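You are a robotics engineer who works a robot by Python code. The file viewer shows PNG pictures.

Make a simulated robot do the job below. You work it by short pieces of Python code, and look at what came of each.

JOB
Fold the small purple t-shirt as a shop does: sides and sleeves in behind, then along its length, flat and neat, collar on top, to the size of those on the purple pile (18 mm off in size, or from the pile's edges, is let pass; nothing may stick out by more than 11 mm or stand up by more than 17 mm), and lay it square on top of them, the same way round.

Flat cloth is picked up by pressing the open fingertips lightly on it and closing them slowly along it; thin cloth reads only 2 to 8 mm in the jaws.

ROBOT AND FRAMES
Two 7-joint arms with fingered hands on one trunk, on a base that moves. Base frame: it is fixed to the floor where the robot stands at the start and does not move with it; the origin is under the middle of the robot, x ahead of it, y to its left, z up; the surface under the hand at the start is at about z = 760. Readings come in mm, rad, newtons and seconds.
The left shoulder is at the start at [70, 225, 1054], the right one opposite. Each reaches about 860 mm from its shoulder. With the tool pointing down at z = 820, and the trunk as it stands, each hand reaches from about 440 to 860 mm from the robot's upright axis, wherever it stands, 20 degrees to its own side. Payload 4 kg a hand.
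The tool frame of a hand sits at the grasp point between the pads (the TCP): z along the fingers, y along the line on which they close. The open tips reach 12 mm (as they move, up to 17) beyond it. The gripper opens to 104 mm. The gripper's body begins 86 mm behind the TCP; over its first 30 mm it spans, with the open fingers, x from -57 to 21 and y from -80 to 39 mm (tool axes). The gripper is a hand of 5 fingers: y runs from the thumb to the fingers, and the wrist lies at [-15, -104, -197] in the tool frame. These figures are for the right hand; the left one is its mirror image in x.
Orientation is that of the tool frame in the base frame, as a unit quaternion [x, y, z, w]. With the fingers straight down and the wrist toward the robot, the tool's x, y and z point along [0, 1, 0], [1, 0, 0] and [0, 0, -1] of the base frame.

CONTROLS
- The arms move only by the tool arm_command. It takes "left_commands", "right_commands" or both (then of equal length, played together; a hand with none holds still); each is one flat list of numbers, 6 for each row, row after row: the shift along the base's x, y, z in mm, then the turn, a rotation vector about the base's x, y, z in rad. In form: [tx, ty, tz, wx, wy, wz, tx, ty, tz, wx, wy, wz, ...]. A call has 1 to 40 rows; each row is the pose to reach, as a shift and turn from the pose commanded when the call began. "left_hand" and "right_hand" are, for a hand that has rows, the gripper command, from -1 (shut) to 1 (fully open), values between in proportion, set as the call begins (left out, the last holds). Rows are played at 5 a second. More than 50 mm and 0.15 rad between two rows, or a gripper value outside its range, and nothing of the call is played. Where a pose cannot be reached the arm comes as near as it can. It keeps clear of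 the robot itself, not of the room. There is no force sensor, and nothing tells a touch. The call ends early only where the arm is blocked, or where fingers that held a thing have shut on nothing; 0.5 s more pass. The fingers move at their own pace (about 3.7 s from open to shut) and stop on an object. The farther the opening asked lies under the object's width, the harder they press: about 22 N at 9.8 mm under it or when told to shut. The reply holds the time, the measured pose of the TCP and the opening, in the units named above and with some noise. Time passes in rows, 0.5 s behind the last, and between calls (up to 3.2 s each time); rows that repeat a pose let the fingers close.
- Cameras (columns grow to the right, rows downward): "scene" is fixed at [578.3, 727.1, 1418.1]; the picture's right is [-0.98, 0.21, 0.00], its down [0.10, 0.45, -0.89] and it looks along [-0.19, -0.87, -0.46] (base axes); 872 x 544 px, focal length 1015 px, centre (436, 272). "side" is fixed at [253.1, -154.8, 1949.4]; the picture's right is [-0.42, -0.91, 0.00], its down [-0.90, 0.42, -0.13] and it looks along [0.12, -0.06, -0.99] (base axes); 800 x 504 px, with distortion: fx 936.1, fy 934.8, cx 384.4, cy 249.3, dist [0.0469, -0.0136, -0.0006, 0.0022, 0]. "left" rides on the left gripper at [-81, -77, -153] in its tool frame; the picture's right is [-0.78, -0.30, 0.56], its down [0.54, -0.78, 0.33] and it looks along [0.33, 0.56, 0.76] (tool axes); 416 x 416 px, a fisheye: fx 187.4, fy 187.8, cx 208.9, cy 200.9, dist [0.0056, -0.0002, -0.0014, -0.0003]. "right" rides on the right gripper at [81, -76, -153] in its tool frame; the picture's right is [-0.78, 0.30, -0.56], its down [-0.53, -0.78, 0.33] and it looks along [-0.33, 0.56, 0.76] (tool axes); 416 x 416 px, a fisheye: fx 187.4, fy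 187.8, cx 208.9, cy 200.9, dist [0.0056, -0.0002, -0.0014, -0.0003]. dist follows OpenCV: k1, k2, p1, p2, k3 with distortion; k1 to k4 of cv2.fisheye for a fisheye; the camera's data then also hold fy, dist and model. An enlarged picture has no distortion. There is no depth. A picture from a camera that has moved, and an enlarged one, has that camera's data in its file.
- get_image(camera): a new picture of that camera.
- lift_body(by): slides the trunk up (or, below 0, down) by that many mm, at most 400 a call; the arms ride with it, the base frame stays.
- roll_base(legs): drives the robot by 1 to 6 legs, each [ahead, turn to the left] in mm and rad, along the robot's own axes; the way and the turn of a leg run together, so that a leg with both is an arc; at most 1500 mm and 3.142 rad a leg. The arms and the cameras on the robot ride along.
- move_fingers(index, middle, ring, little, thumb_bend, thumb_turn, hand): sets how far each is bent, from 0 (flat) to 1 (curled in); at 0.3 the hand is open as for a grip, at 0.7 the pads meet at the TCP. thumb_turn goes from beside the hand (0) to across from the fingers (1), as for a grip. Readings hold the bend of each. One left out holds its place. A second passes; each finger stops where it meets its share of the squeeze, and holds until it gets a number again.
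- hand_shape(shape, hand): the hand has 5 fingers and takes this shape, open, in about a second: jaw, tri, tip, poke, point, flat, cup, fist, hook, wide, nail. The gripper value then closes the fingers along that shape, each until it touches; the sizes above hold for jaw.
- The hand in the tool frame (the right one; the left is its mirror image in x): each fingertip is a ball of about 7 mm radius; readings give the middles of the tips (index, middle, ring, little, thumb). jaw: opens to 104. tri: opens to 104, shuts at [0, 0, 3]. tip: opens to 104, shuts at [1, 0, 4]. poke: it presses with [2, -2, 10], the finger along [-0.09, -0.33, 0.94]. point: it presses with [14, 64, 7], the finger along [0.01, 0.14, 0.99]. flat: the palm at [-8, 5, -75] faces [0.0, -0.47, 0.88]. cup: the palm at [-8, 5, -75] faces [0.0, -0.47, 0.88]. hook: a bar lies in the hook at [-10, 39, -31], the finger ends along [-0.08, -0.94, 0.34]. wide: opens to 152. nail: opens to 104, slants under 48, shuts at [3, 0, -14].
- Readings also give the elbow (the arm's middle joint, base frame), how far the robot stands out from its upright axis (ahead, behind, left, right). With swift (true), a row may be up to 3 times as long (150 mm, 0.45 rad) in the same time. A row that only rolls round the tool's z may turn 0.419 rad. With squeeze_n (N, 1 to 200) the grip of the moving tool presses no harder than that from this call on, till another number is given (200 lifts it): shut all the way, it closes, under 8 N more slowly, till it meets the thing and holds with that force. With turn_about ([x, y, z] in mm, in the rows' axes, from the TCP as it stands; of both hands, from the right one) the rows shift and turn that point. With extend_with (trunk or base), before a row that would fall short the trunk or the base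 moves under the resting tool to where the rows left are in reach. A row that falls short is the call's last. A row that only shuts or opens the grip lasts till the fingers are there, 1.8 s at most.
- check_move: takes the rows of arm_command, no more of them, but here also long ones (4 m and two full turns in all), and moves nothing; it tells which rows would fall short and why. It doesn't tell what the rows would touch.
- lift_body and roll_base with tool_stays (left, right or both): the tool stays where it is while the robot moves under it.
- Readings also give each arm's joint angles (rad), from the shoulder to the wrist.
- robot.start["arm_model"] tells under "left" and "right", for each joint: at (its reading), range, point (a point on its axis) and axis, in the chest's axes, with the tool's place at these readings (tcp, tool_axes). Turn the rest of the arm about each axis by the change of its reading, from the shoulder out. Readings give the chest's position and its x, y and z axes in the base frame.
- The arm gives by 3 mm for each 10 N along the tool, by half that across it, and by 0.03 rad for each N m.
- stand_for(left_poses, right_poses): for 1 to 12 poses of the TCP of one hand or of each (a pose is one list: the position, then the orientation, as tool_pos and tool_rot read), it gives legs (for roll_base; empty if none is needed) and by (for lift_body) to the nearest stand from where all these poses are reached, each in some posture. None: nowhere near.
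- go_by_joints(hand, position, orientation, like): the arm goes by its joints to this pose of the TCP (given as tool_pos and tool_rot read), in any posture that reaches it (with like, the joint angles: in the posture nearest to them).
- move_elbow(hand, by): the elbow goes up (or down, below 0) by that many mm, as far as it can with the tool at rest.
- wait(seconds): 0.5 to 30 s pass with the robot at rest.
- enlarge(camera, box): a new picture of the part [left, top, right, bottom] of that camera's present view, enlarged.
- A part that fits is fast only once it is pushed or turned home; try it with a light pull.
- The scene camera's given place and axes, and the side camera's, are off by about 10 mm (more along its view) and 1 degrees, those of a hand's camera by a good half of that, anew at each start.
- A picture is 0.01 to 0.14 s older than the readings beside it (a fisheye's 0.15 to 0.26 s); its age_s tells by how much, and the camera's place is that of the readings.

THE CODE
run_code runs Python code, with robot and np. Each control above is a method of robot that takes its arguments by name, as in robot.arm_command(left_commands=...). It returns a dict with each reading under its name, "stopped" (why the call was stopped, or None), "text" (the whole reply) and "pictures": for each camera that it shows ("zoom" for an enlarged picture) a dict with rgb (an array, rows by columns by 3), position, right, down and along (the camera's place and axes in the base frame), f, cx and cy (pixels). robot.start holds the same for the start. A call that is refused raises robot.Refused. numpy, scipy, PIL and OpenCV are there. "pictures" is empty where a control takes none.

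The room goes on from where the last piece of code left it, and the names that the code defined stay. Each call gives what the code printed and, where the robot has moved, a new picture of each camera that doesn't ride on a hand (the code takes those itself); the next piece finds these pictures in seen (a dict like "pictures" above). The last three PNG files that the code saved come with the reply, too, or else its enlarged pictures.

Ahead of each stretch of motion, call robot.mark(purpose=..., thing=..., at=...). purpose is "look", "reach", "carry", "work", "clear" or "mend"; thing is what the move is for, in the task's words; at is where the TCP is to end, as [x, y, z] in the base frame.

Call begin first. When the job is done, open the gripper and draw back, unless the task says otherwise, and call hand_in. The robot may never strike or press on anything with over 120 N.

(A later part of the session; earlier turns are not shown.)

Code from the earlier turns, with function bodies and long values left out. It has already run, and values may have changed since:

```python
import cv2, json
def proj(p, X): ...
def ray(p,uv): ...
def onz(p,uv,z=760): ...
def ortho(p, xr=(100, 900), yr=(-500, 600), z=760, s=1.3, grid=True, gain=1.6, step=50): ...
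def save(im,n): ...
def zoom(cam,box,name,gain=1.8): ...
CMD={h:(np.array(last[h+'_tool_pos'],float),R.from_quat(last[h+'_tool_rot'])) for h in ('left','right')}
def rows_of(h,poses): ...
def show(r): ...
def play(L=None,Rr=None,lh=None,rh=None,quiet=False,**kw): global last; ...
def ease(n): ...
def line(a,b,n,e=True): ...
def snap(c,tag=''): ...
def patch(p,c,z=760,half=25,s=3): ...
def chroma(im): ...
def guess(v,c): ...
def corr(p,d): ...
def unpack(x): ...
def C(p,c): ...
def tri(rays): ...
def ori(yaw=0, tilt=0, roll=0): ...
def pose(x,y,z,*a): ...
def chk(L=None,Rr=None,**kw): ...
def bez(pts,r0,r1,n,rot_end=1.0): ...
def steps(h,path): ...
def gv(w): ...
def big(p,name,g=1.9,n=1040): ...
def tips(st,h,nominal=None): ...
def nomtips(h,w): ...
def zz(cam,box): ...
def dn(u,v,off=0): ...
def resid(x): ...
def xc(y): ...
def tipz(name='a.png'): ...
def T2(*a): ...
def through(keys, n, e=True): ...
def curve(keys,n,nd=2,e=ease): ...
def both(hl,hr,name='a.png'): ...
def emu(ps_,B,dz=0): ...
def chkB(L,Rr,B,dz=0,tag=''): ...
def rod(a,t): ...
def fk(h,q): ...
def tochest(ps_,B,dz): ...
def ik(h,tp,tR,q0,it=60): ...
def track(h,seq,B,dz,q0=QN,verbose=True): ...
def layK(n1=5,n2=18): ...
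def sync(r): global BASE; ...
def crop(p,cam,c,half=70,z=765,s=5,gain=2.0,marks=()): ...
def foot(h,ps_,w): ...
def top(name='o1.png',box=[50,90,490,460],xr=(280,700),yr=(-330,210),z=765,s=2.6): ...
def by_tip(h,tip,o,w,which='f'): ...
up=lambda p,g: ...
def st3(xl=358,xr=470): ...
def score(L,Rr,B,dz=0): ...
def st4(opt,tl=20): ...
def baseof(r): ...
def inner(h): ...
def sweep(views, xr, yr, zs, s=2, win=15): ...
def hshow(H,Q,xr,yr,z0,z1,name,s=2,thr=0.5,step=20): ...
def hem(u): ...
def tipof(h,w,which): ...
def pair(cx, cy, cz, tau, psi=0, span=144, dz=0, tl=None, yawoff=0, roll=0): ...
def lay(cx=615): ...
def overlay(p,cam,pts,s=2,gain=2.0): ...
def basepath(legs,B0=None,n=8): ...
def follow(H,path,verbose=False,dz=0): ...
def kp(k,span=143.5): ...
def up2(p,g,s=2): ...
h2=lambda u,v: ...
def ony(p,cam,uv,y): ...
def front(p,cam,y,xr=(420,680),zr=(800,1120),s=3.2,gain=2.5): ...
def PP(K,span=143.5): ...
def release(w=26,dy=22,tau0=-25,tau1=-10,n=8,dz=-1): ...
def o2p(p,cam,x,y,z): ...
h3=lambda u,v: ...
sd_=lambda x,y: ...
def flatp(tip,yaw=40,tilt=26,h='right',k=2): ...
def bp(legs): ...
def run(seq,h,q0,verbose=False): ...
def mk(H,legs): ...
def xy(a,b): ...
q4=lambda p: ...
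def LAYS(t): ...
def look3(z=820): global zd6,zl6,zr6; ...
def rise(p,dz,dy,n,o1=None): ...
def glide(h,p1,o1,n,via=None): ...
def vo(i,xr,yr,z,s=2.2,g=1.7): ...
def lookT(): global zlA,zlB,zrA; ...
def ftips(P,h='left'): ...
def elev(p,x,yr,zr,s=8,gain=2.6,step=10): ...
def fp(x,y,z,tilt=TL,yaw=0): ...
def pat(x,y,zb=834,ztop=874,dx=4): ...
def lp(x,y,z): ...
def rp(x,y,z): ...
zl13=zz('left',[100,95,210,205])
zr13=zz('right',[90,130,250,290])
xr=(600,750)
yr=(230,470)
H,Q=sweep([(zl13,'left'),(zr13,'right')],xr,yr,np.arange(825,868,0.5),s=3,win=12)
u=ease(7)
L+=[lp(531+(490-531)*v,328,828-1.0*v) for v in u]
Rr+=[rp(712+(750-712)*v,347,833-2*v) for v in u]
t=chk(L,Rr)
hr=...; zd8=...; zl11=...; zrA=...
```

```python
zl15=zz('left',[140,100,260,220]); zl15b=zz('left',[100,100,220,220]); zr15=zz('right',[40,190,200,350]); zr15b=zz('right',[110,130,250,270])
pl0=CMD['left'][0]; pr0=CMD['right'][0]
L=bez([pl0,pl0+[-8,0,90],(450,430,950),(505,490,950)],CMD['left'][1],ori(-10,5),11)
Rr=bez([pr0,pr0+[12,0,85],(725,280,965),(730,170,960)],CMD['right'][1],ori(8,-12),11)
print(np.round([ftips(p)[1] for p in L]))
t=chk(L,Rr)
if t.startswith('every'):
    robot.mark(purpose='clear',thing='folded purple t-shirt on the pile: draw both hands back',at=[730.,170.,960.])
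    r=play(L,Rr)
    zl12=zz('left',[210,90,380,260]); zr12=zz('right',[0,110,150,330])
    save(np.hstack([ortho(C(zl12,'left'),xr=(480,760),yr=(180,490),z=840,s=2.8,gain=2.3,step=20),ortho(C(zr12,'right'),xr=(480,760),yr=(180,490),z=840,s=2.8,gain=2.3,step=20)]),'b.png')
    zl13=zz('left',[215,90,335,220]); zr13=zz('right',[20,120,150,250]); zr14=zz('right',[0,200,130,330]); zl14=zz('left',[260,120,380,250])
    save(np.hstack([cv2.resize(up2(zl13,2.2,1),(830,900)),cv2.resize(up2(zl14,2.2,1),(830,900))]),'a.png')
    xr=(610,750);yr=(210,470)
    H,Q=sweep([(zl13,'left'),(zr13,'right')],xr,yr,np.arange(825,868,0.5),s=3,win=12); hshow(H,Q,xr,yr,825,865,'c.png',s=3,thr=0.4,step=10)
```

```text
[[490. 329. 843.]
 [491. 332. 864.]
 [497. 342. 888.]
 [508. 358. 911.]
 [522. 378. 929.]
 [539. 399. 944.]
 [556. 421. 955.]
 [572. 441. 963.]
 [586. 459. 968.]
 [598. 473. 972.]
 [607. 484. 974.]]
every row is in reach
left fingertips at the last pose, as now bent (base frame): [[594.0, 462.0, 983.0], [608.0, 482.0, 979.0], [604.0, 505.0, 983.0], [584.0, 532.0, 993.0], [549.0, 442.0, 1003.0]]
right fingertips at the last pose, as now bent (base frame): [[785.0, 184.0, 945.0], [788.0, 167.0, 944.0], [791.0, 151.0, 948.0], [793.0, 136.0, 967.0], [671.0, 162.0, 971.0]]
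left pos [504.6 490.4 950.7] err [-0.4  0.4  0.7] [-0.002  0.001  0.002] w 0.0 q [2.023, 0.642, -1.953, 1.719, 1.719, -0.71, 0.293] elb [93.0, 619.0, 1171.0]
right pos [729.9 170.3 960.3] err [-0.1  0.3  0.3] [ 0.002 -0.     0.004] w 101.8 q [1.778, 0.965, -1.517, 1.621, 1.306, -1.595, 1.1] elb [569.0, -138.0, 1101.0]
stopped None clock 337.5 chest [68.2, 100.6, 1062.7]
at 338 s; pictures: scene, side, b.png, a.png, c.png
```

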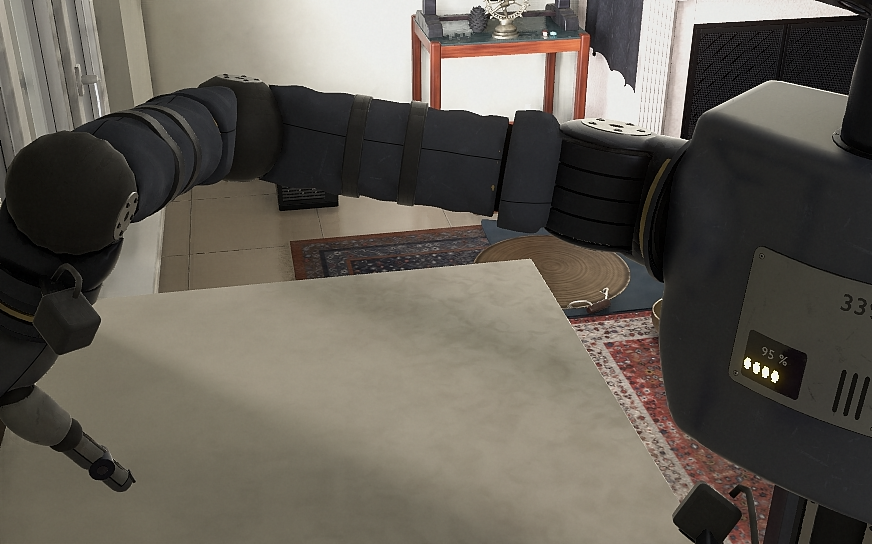

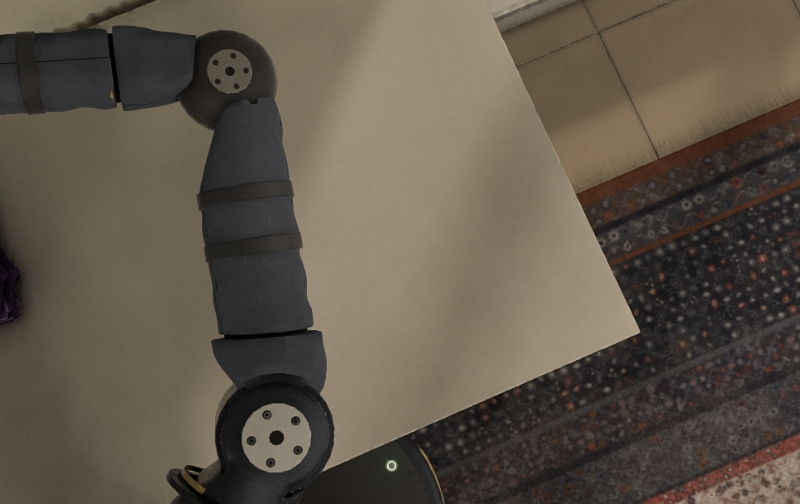

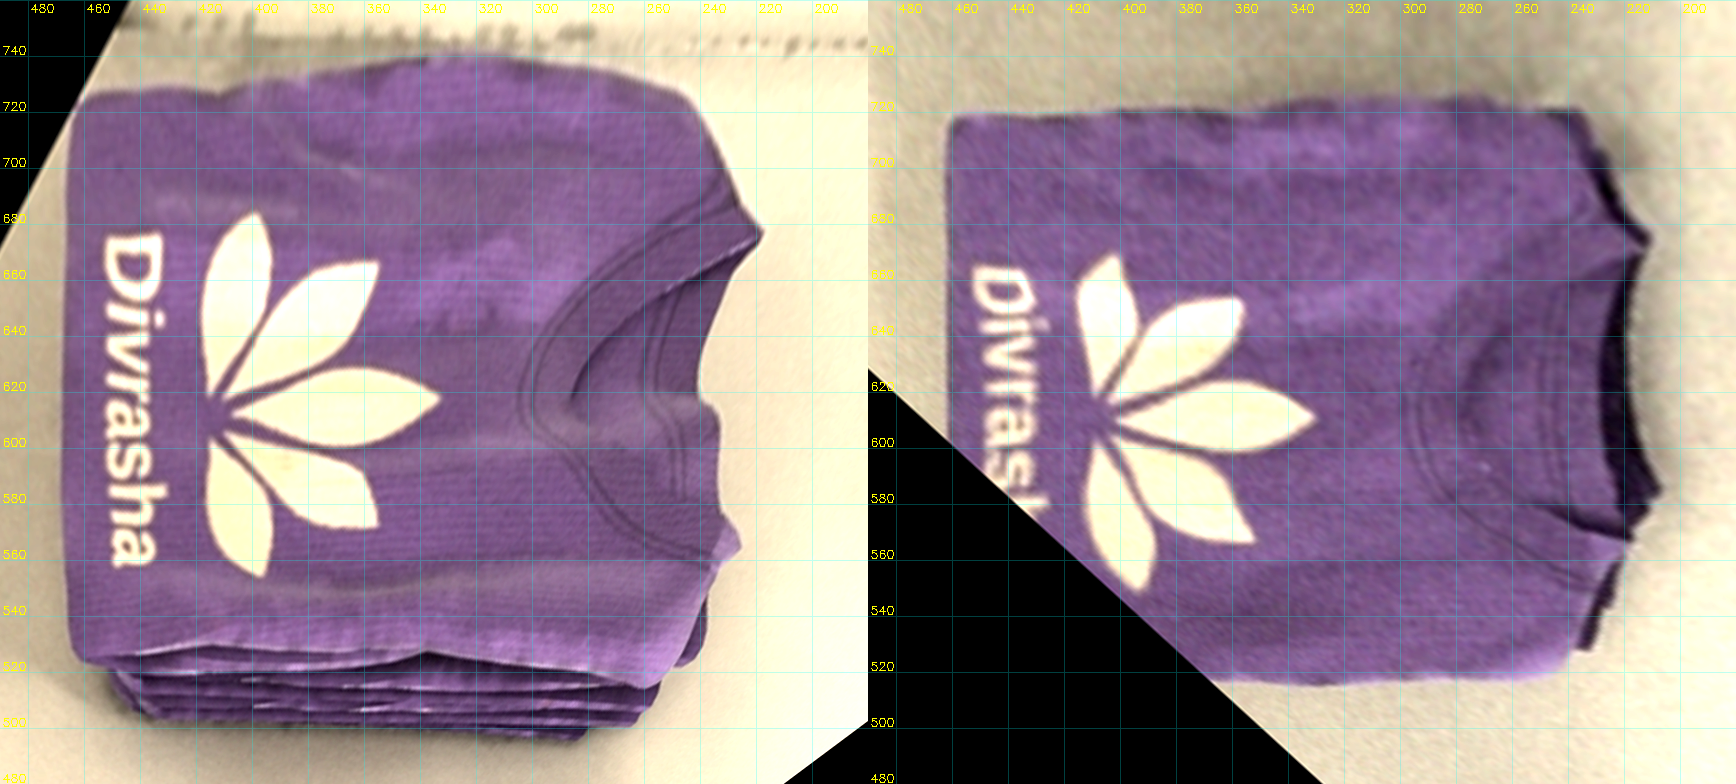

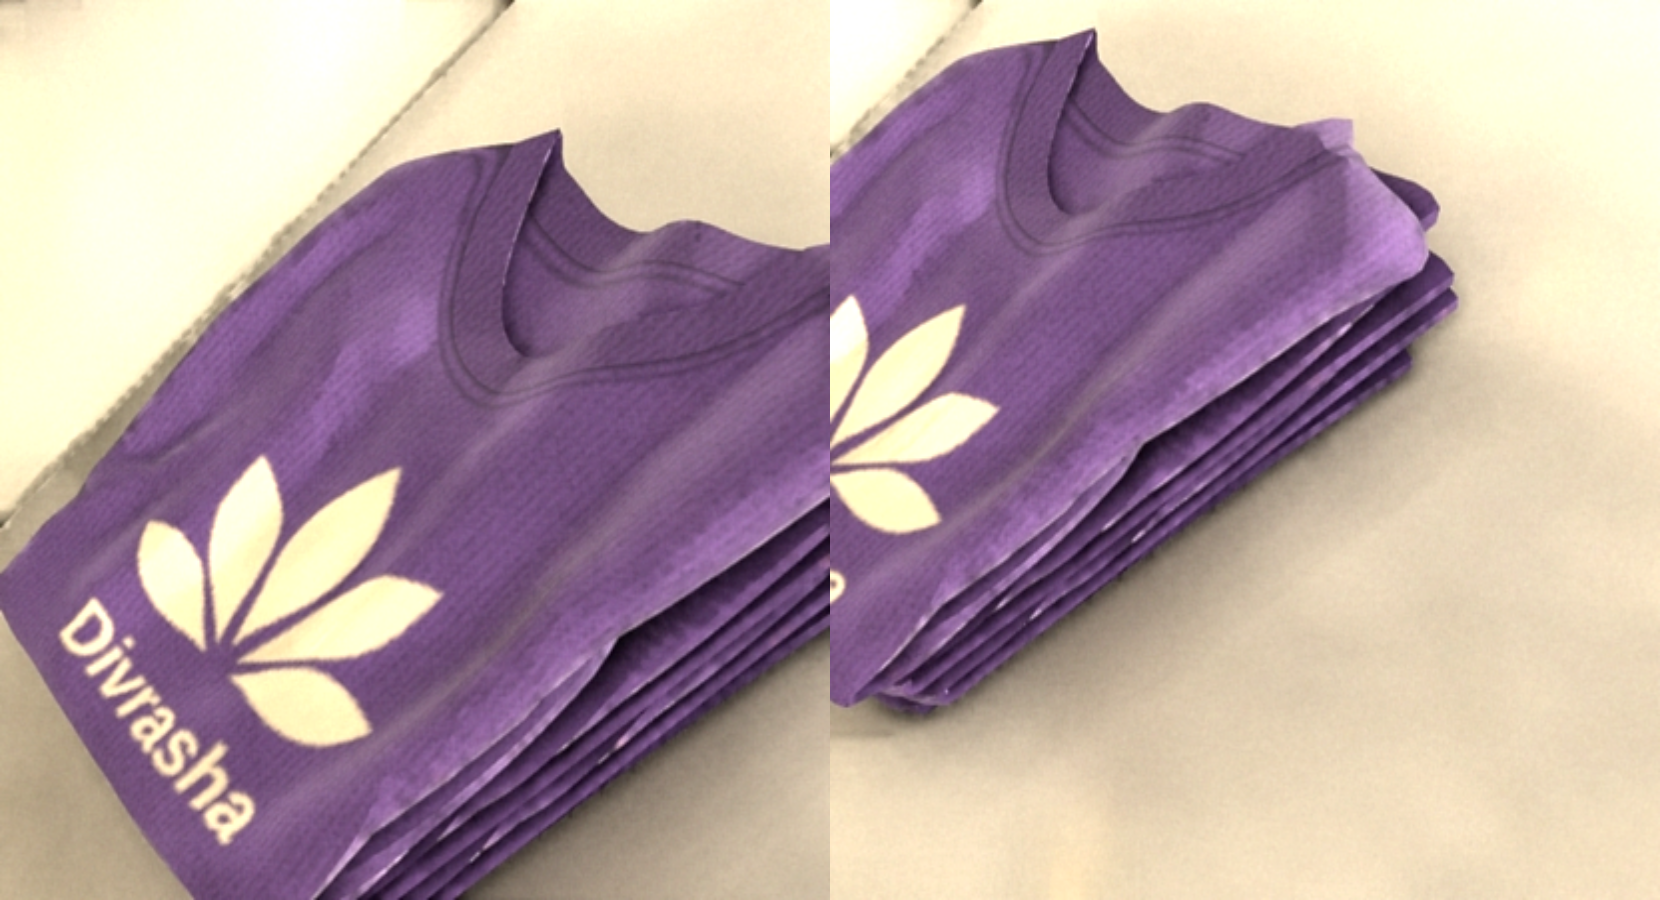

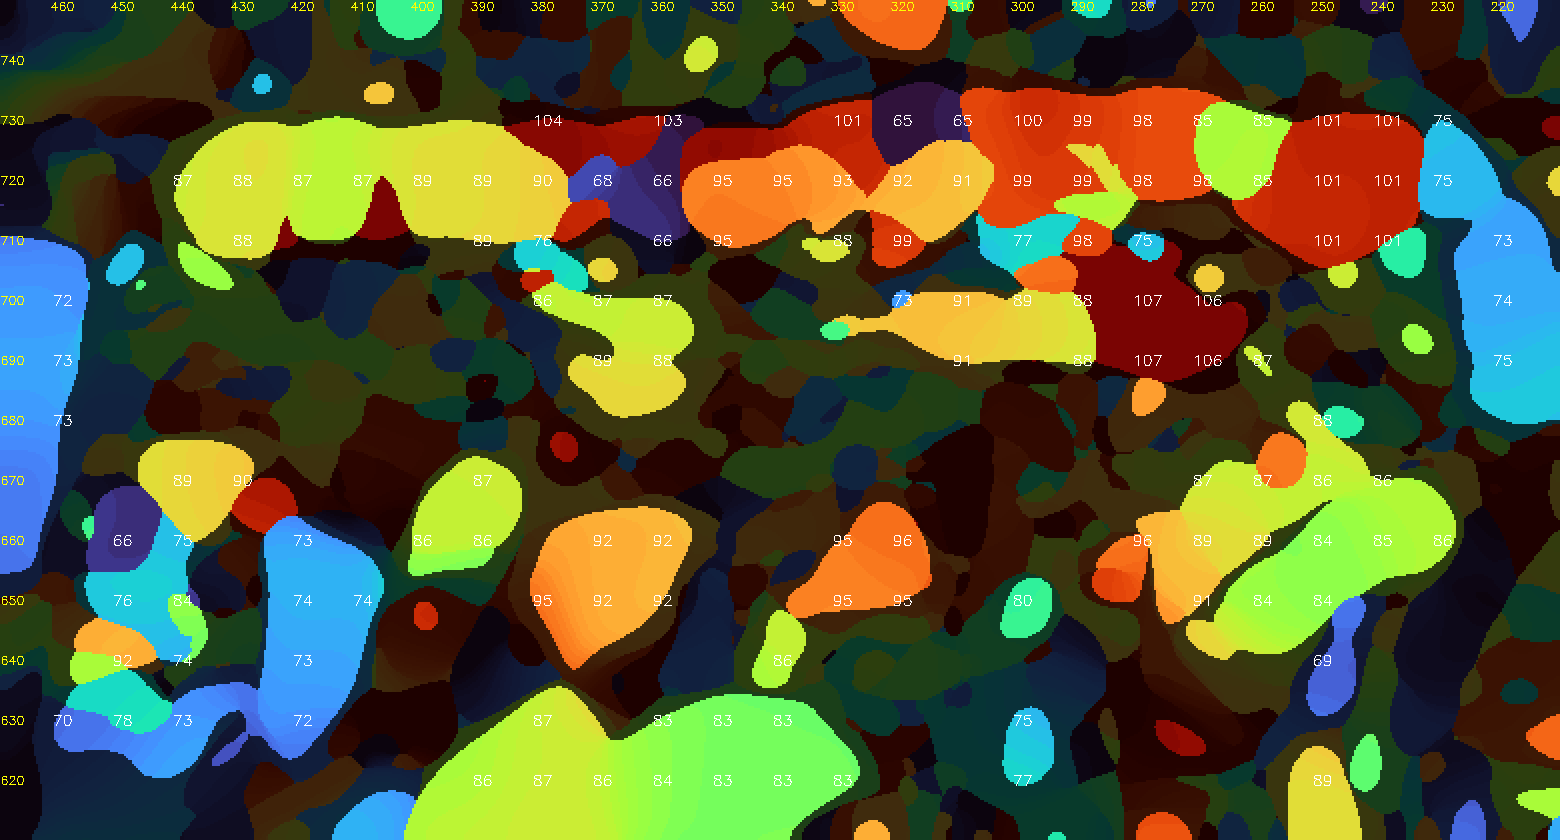

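```python
def zavg(cam,box,n=6):
    ps=[zz(cam,box) for _ in range(n)]; p=dict(ps[0])
    p['rgb']=np.mean([q['rgb'].astype(np.float32) for q in ps],0).astype(np.float32)
    for k in ('position','right','down','along'):
        v=np.mean([np.array(q[k],float) for q in ps],0)
        p[k]=v if k=='position' else v/np.linalg.norm(v)
    print(cam,'spread',np.round(np.std([q['along'] for q in ps],0),4),np.round(np.std([q['position'] for q in ps],0),2))
    return p
zl13=zavg('left',[215,90,335,220]); zr13=zavg('right',[20,120,150,250])
xr=(600,750);yr=(210,470)
H,Q=sweep([(zl13,'left'),(zr13,'right')],xr,yr,np.arange(825,868,0.5),s=3,win=12); hshow(H,Q,xr,yr,825,865,'c.png',s=3,thr=0.4,step=10)
```

```text
left spread [0. 0. 0.] [0. 0. 0.]
right spread [0. 0. 0.] [0. 0. 0.]
at 338 s; pictures: c.png
```

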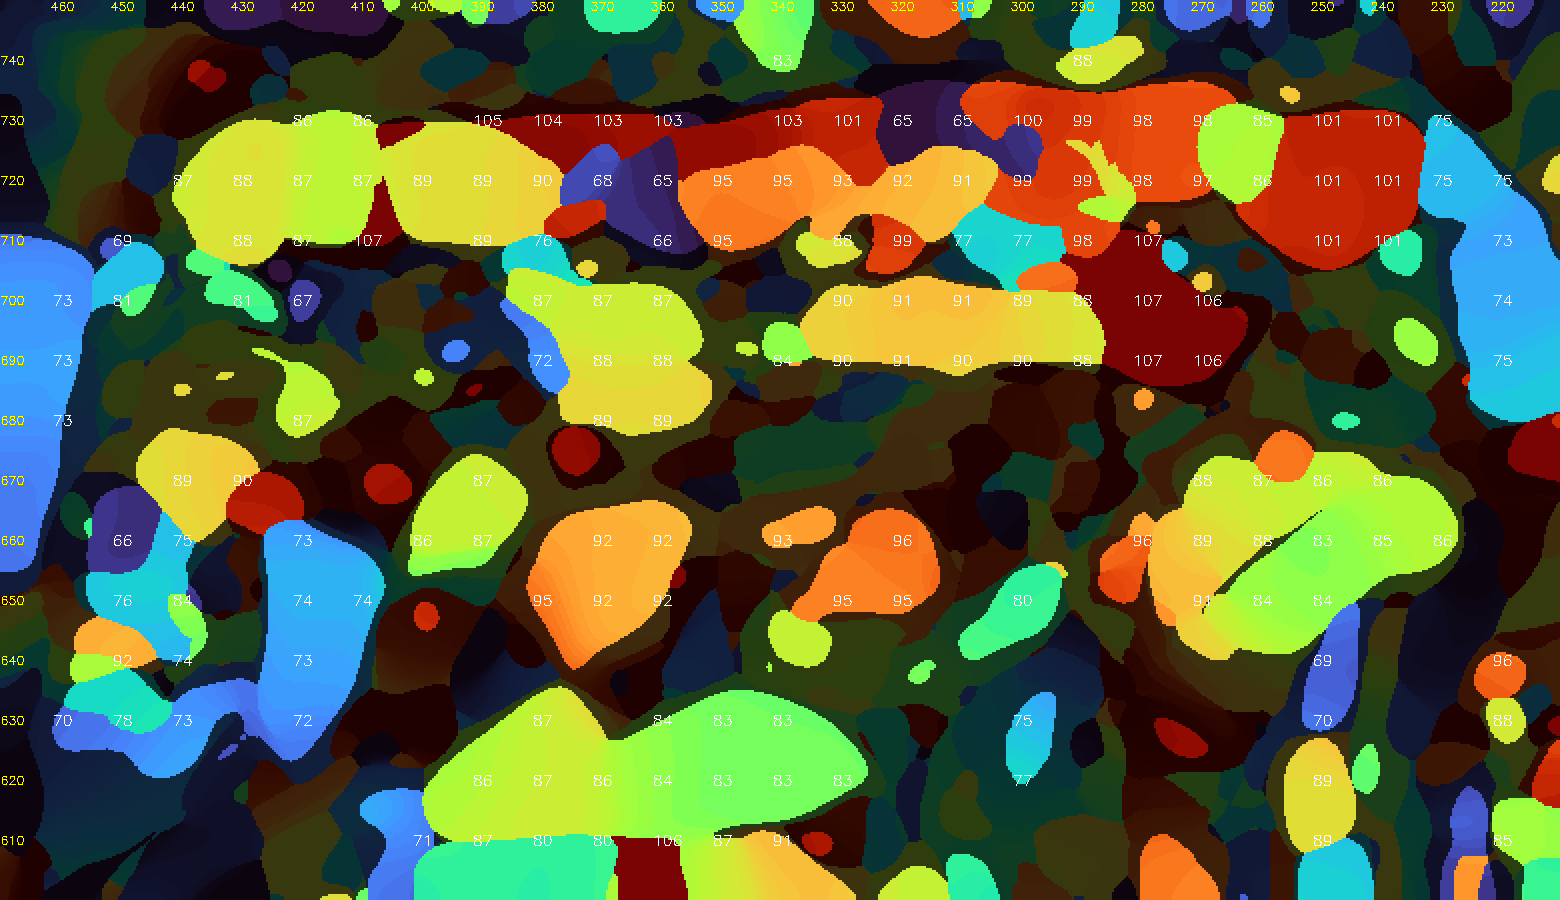

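```python
def shifted(p,d):
    q=dict(p); q['position']=np.array(p['position'],float)+np.array(d,float); return q
def feat2(im,s):
    g=np.log(im.astype(np.float32).sum(2)+20); return cv2.GaussianBlur(g,(0,0),0.4*s)-cv2.GaussianBlur(g,(0,0),2.5*s)
xr=(600,640);yr=(395,455); s=4
fr=feat2(ortho(C(zr13,'right'),xr=xr,yr=yr,z=837,s=s,grid=False,gain=1),s)
best=[]
for dx in np.arange(-8,8.1,0.5):
    for dy in np.arange(-8,8.1,0.5):
        fl=feat2(ortho(shifted(C(zl13,'left'),(dx,dy,0)),xr=xr,yr=yr,z=837,s=s,grid=False,gain=1),s)
        best.append(((fl*fr).sum()/np.sqrt((fl**2).sum()*(fr**2).sum()),dx,dy))
best.sort(reverse=True); print(best[:3]); dL=(best[0][1],best[0][2],0)
zl13s=shifted(zl13,dL)
xr=(600,750);yr=(210,470)
H,Q=sweep([(zl13s,'left'),(zr13,'right')],xr,yr,np.arange(825,868,0.5),s=3,win=12); hshow(H,Q,xr,yr,825,865,'c.png',s=3,thr=0.4,step=10)
zr14=zavg('right',[0,190,130,330],4); zl14=shifted(zavg('left',[255,120,380,250],4),dL)
xr=(500,640);yr=(210,400)
H2,Q2=sweep([(zl14,'left'),(zr14,'right')],xr,yr,np.arange(820,865,0.5),s=3,win=12); hshow(H2,Q2,xr,yr,825,865,'b.png',s=3,thr=0.4,step=10)
```

```text
[(np.float32(0.33096758), np.float64(-5.0), np.float64(-4.0)), (np.float32(0.32484093), np.float64(-4.5), np.float64(-4.0)), (np.float32(0.32444754), np.float64(-5.0), np.float64(-3.5))]
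right spread [0. 0. 0.] [0. 0. 0.]
left spread [0. 0. 0.] [0. 0. 0.]
at 338 s; pictures: c.png, b.png
```

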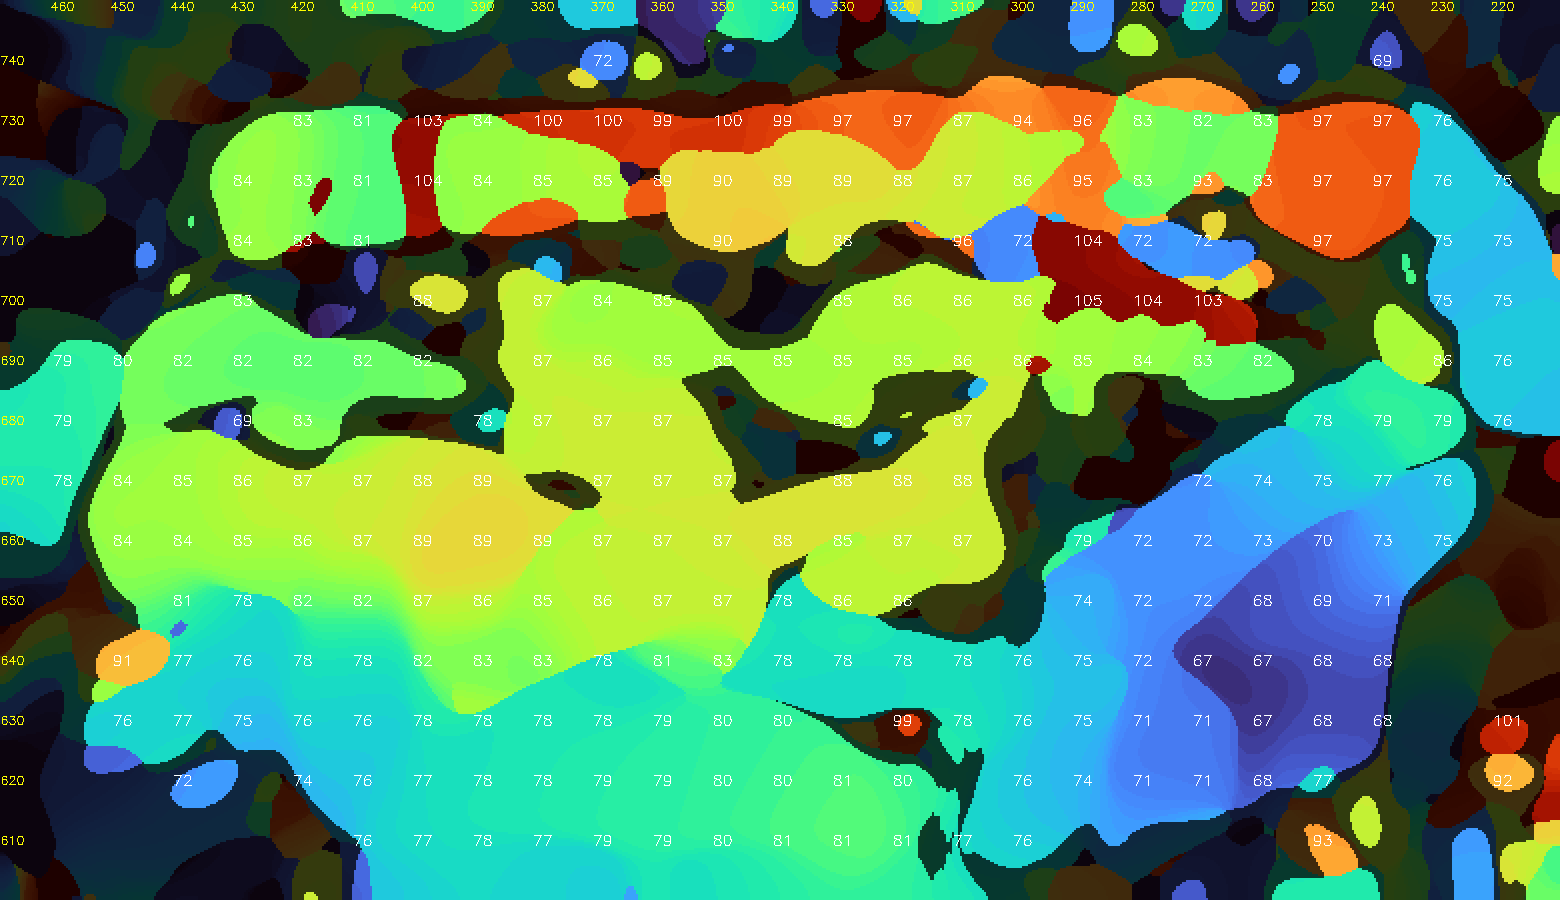

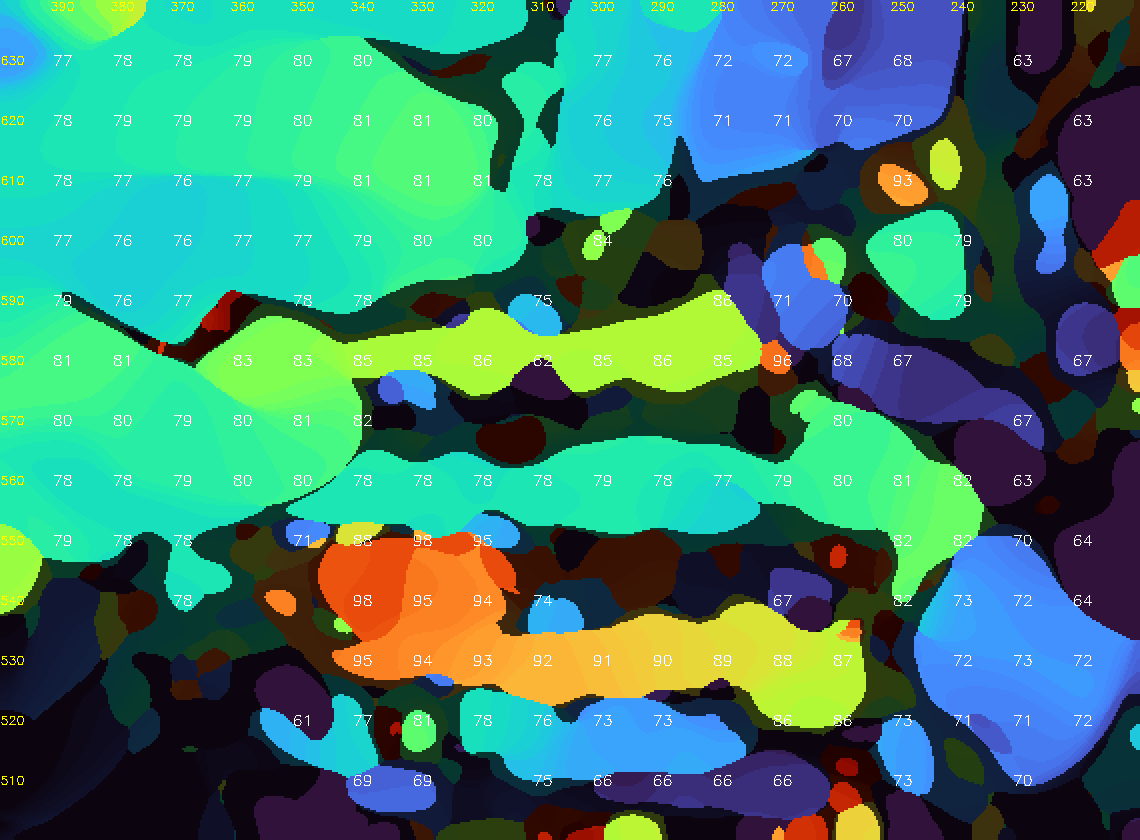

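```python
def reg(pa,ca,pb,cb,xr,yr,z,s=4,rng=7):
    fr=feat2(ortho(C(pb,cb),xr=xr,yr=yr,z=z,s=s,grid=False,gain=1),s); best=[]
    for dx in np.arange(-rng,rng+.1,0.5):
        for dy in np.arange(-rng,rng+.1,0.5):
            fl=feat2(ortho(C(shifted(pa,(dx,dy,0)),ca),xr=xr,yr=yr,z=z,s=s,grid=False,gain=1),s)
            best.append((float((fl*fr).sum()/np.sqrt((fl**2).sum()*(fr**2).sum())),dx,dy))
    best.sort(reverse=True); print(best[0]); return shifted(pa,(best[0][1],best[0][2],0))
zr15s=reg(zr15,'right',zr14,'right',(555,620),(335,385),838.5)
zl15s=reg(zl15,'left',zr14,'right',(555,620),(335,385),838.5)
xr=(500,620);yr=(220,420)
H2,Q2=sweep([(zr15s,'right'),(zr14,'right')],xr,yr,np.arange(820,865,0.5),s=3,win=12); hshow(H2,Q2,xr,yr,825,865,'a.png',s=3,thr=0.35,step=10)
H3,Q3=sweep([(zl15s,'left'),(zl14,'left')],xr,yr,np.arange(820,865,0.5),s=3,win=12); hshow(H3,Q3,xr,yr,825,865,'b.png',s=3,thr=0.35,step=10)
print(np.round(C(zl15s,'left')['position']),np.round(C(zl14,'left')['position']))
save(np.vstack([elev(C(zl15s,'left'),540,(220,420),(810,880),s=7),elev(C(zl14,'left'),540,(220,420),(810,880),s=7)]),'c.png')
```

```text
(0.8477282524108887, np.float64(-0.5), np.float64(0.0))
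(0.01656094193458557, np.float64(3.5), np.float64(7.0))
[350. 266. 997.] [ 406.  427. 1088.]
at 338 s; pictures: a.png, b.png, c.png
```

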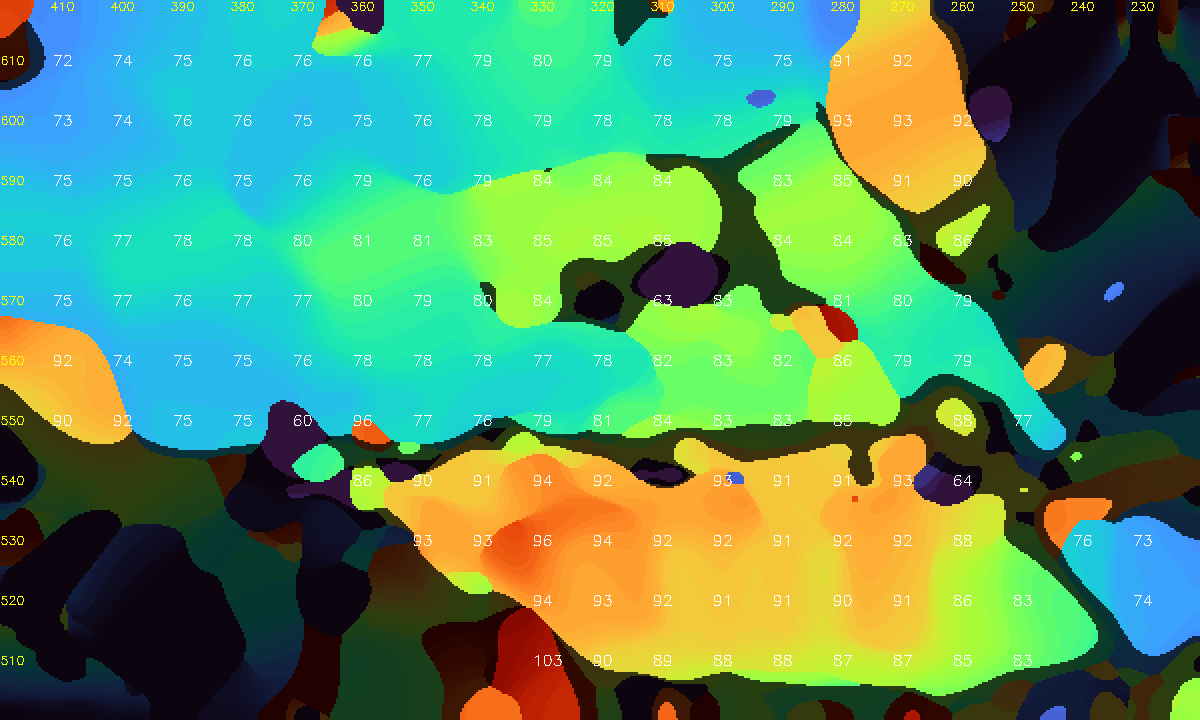

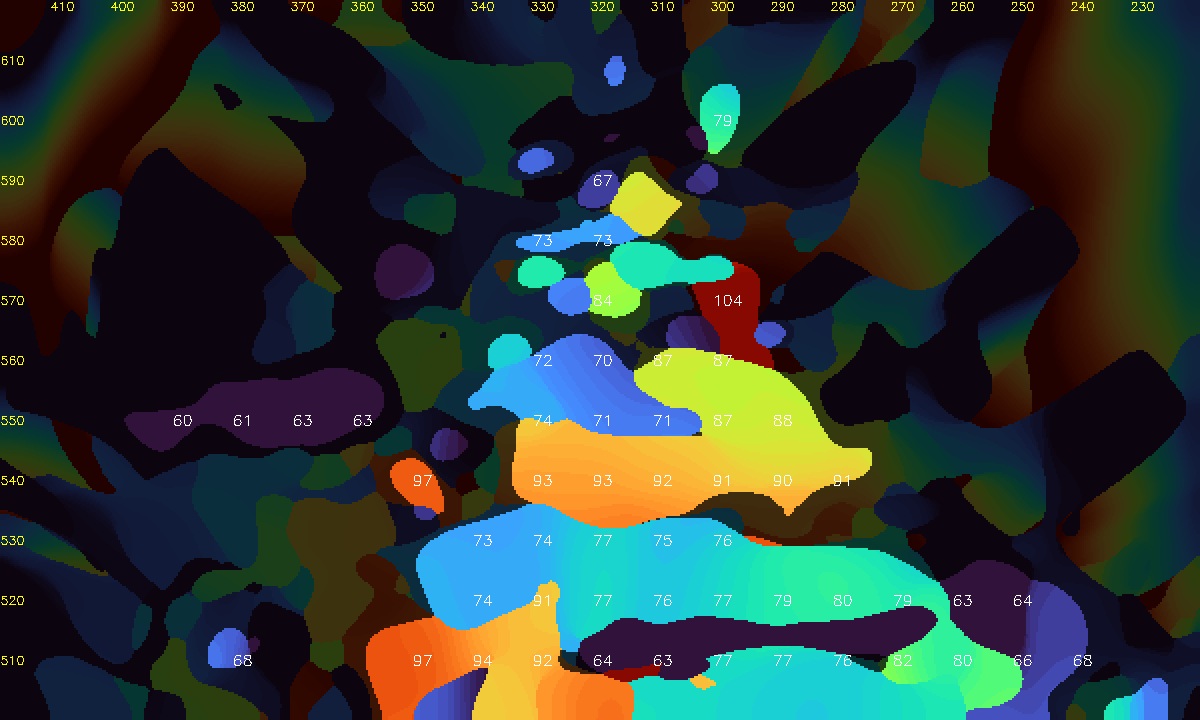

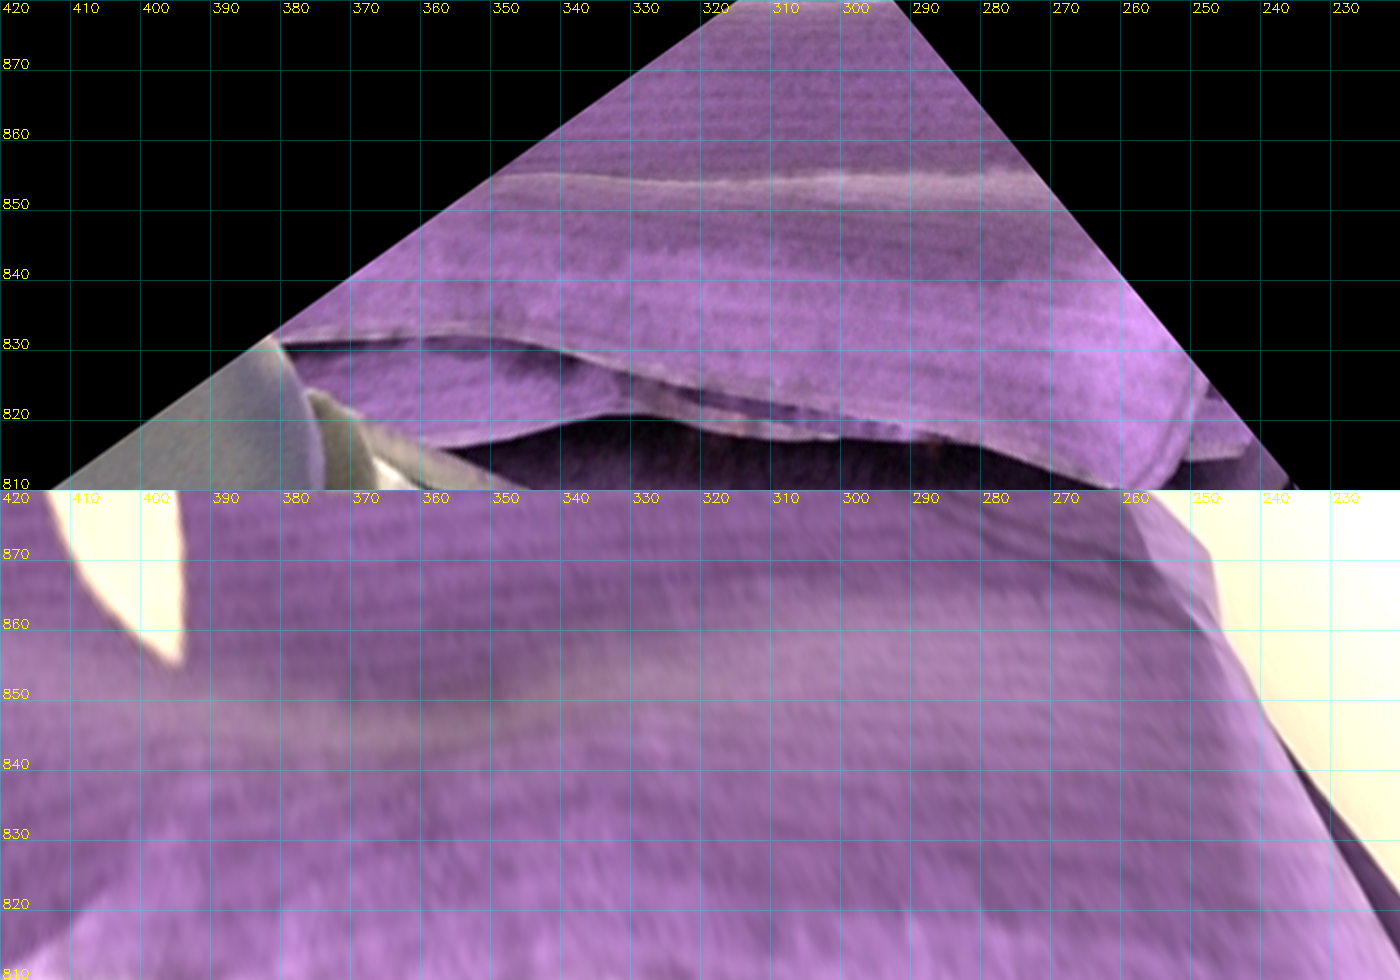

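```python
TL=27
def fp(x,y,z,tilt=27,yaw=0): return flatp((x,y,z),yaw,tilt,'left',1)
def patn(x,y,zb=833,ztop=872,dx=-6):
    return [fp(x+dx,y,858),fp(x+dx*0.75,y,850),fp(x+dx*0.45,y,843),fp(x+dx*0.15,y,837),fp(x,y,zb),fp(x,y,zb),fp(x,y,zb),fp(x,y,zb+9),fp(x,y,857),fp(x-1,y-4,ztop)]
p0=CMD['left'][0]; Ht=fp(560,338,870)
L=bez([p0,(480,400,920),Ht[0]+[0,5,45],Ht[0]],CMD['left'][1],Ht[1],9,0.8)
print(np.round([ftips(p)[1] for p in L])); print(np.round(ftips(fp(566,338,833))))
L+=patn(566,338)+[fp(563,312,877),fp(560,288,872)]+patn(566,283)+[fp(560,278,886),fp(552,278,896)]
print(len(L),steps('left',L)); t=chk(L,None)
if t.startswith('every'):
    robot.mark(purpose='work',thing='pat the near strip of the folded purple t-shirt flat',at=[float(v) for v in fp(566,283,833)[0]])
    r=play(L,None)
    hl=snap('left','pat3'); hr=snap('right','pat3'); both(hl,hr,'a.png'); print(np.round(C(hl,'left')['position']))
    zr12=zz('right',[0,110,150,330])
    save(ortho(C(zr12,'right'),xr=(480,760),yr=(180,490),z=840,s=2.8,gain=2.3,step=20),'b.png')
```

```text
[[602. 471. 972.]
 [596. 453. 969.]
 [588. 431. 962.]
 [581. 408. 952.]
 [573. 386. 939.]
 [566. 367. 923.]
 [561. 352. 905.]
 [560. 342. 885.]
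 [560. 338. 870.]]
[[555. 316. 835.]
 [566. 338. 833.]
 [555. 358. 831.]
 [531. 379. 833.]
 [507. 280. 837.]]
33 (np.float64(32.3), 0.075)
every row is in reach
left fingertips at the last pose, as now bent (base frame): [[541.0, 255.0, 901.0], [552.0, 277.0, 901.0], [542.0, 299.0, 902.0], [516.0, 322.0, 902.0], [495.0, 227.0, 905.0]]
left pos [466.6 267.  836.6] err [-0.2  0.4  1.2] [ 0.     0.    -0.001] w 0.0 q [1.482, 0.311, -1.864, 2.265, 0.15, -1.312, 1.656] elb [206.0, 576.0, 1023.0]
right pos [729.7 170.3 960.9] err [-0.3  0.3  0.9] [0.001 0.001 0.001] w 101.8 q [1.78, 0.963, -1.517, 1.62, 1.307, -1.599, 1.1] elb [569.0, -138.0, 1101.0]
stopped None clock 344.5 chest [68.0, 100.6, 1062.2]
[339. 193. 933.]
at 345 s; pictures: scene, side, a.png, b.png
```

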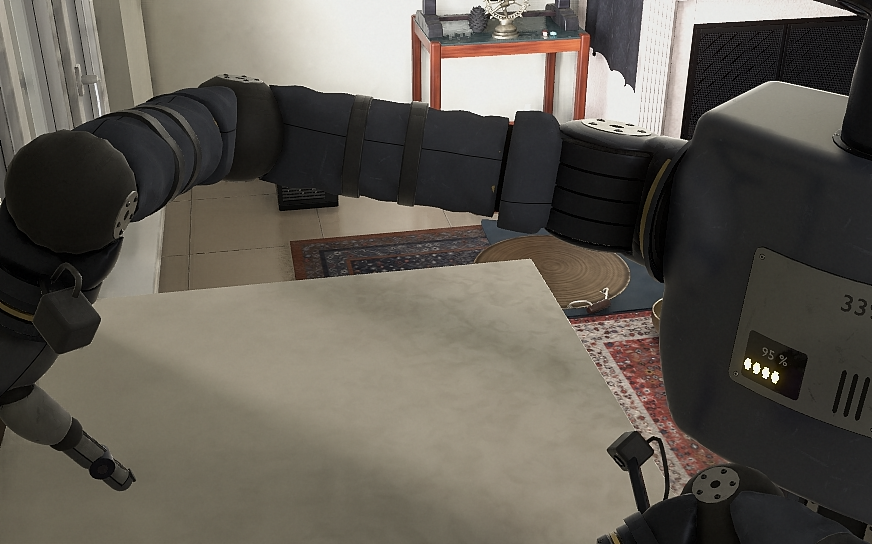

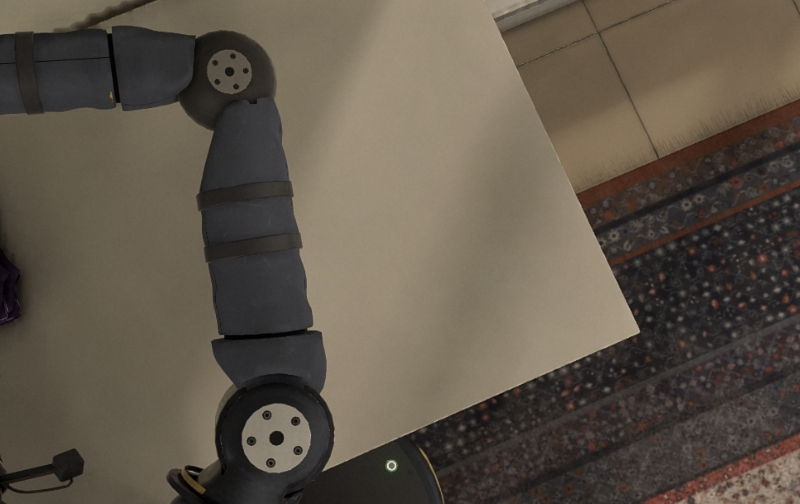

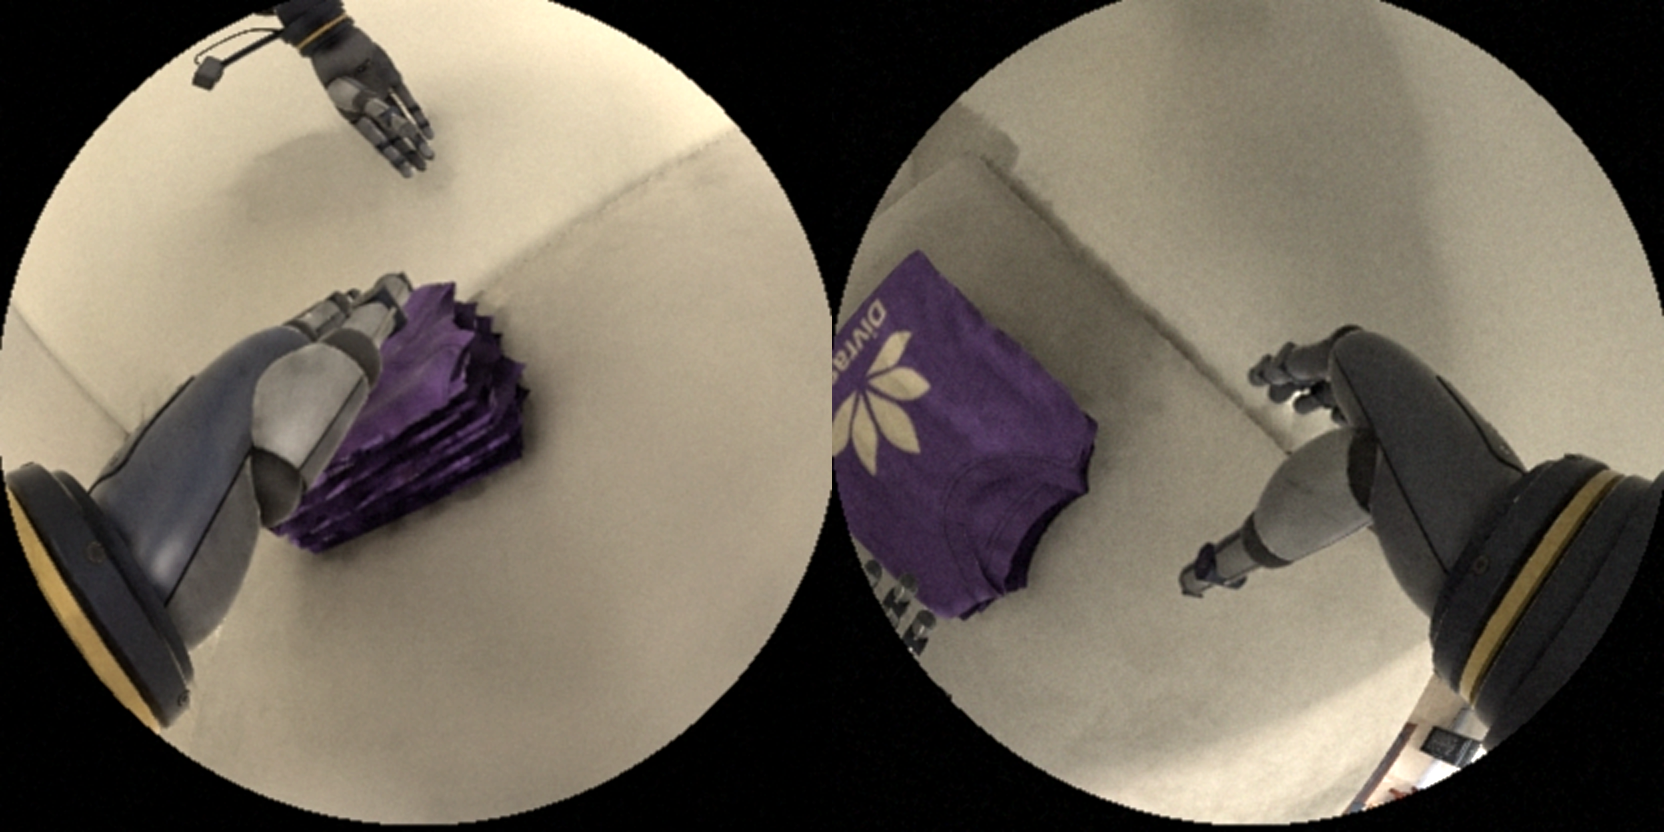

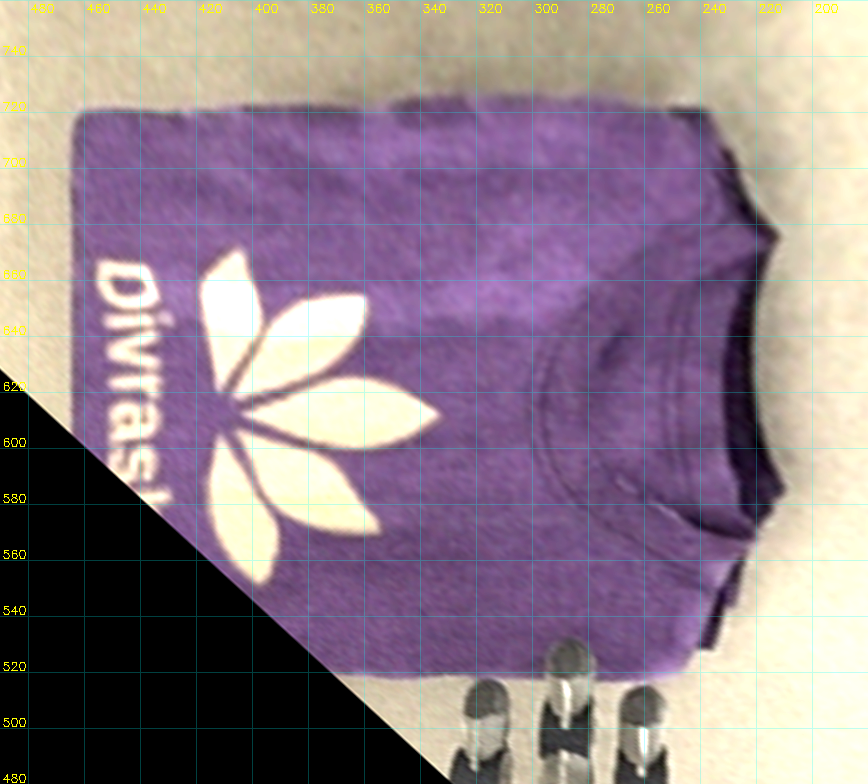

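```python
zl16=zavg('left',[150,130,270,270],3); save(up2(zl16,2.6,2),'a.png')
save(np.vstack([elev(C(zl16,'left'),535,(210,420),(800,880),s=6.5),elev(C(zl16,'left'),590,(210,420),(820,880),s=6.5)]),'c.png')
zr16=zavg('right',[0,190,130,330],4)
zl16s=reg(zl16,'left',zr16,'right',(560,600),(225,290),838,rng=5)
xr=(500,680);yr=(210,400)
H2,Q2=sweep([(zl16,'left'),(zr16,'right')],xr,yr,np.arange(820,865,0.5),s=3,win=12); hshow(H2,Q2,xr,yr,825,865,'b.png',s=3,thr=0.35,step=10)
```

```text
left spread [0. 0. 0.] [0. 0. 0.]
right spread [0. 0. 0.] [0. 0. 0.]
(0.40703174471855164, np.float64(0.5), np.float64(-1.0))
at 345 s; pictures: a.png, c.png, b.png
```

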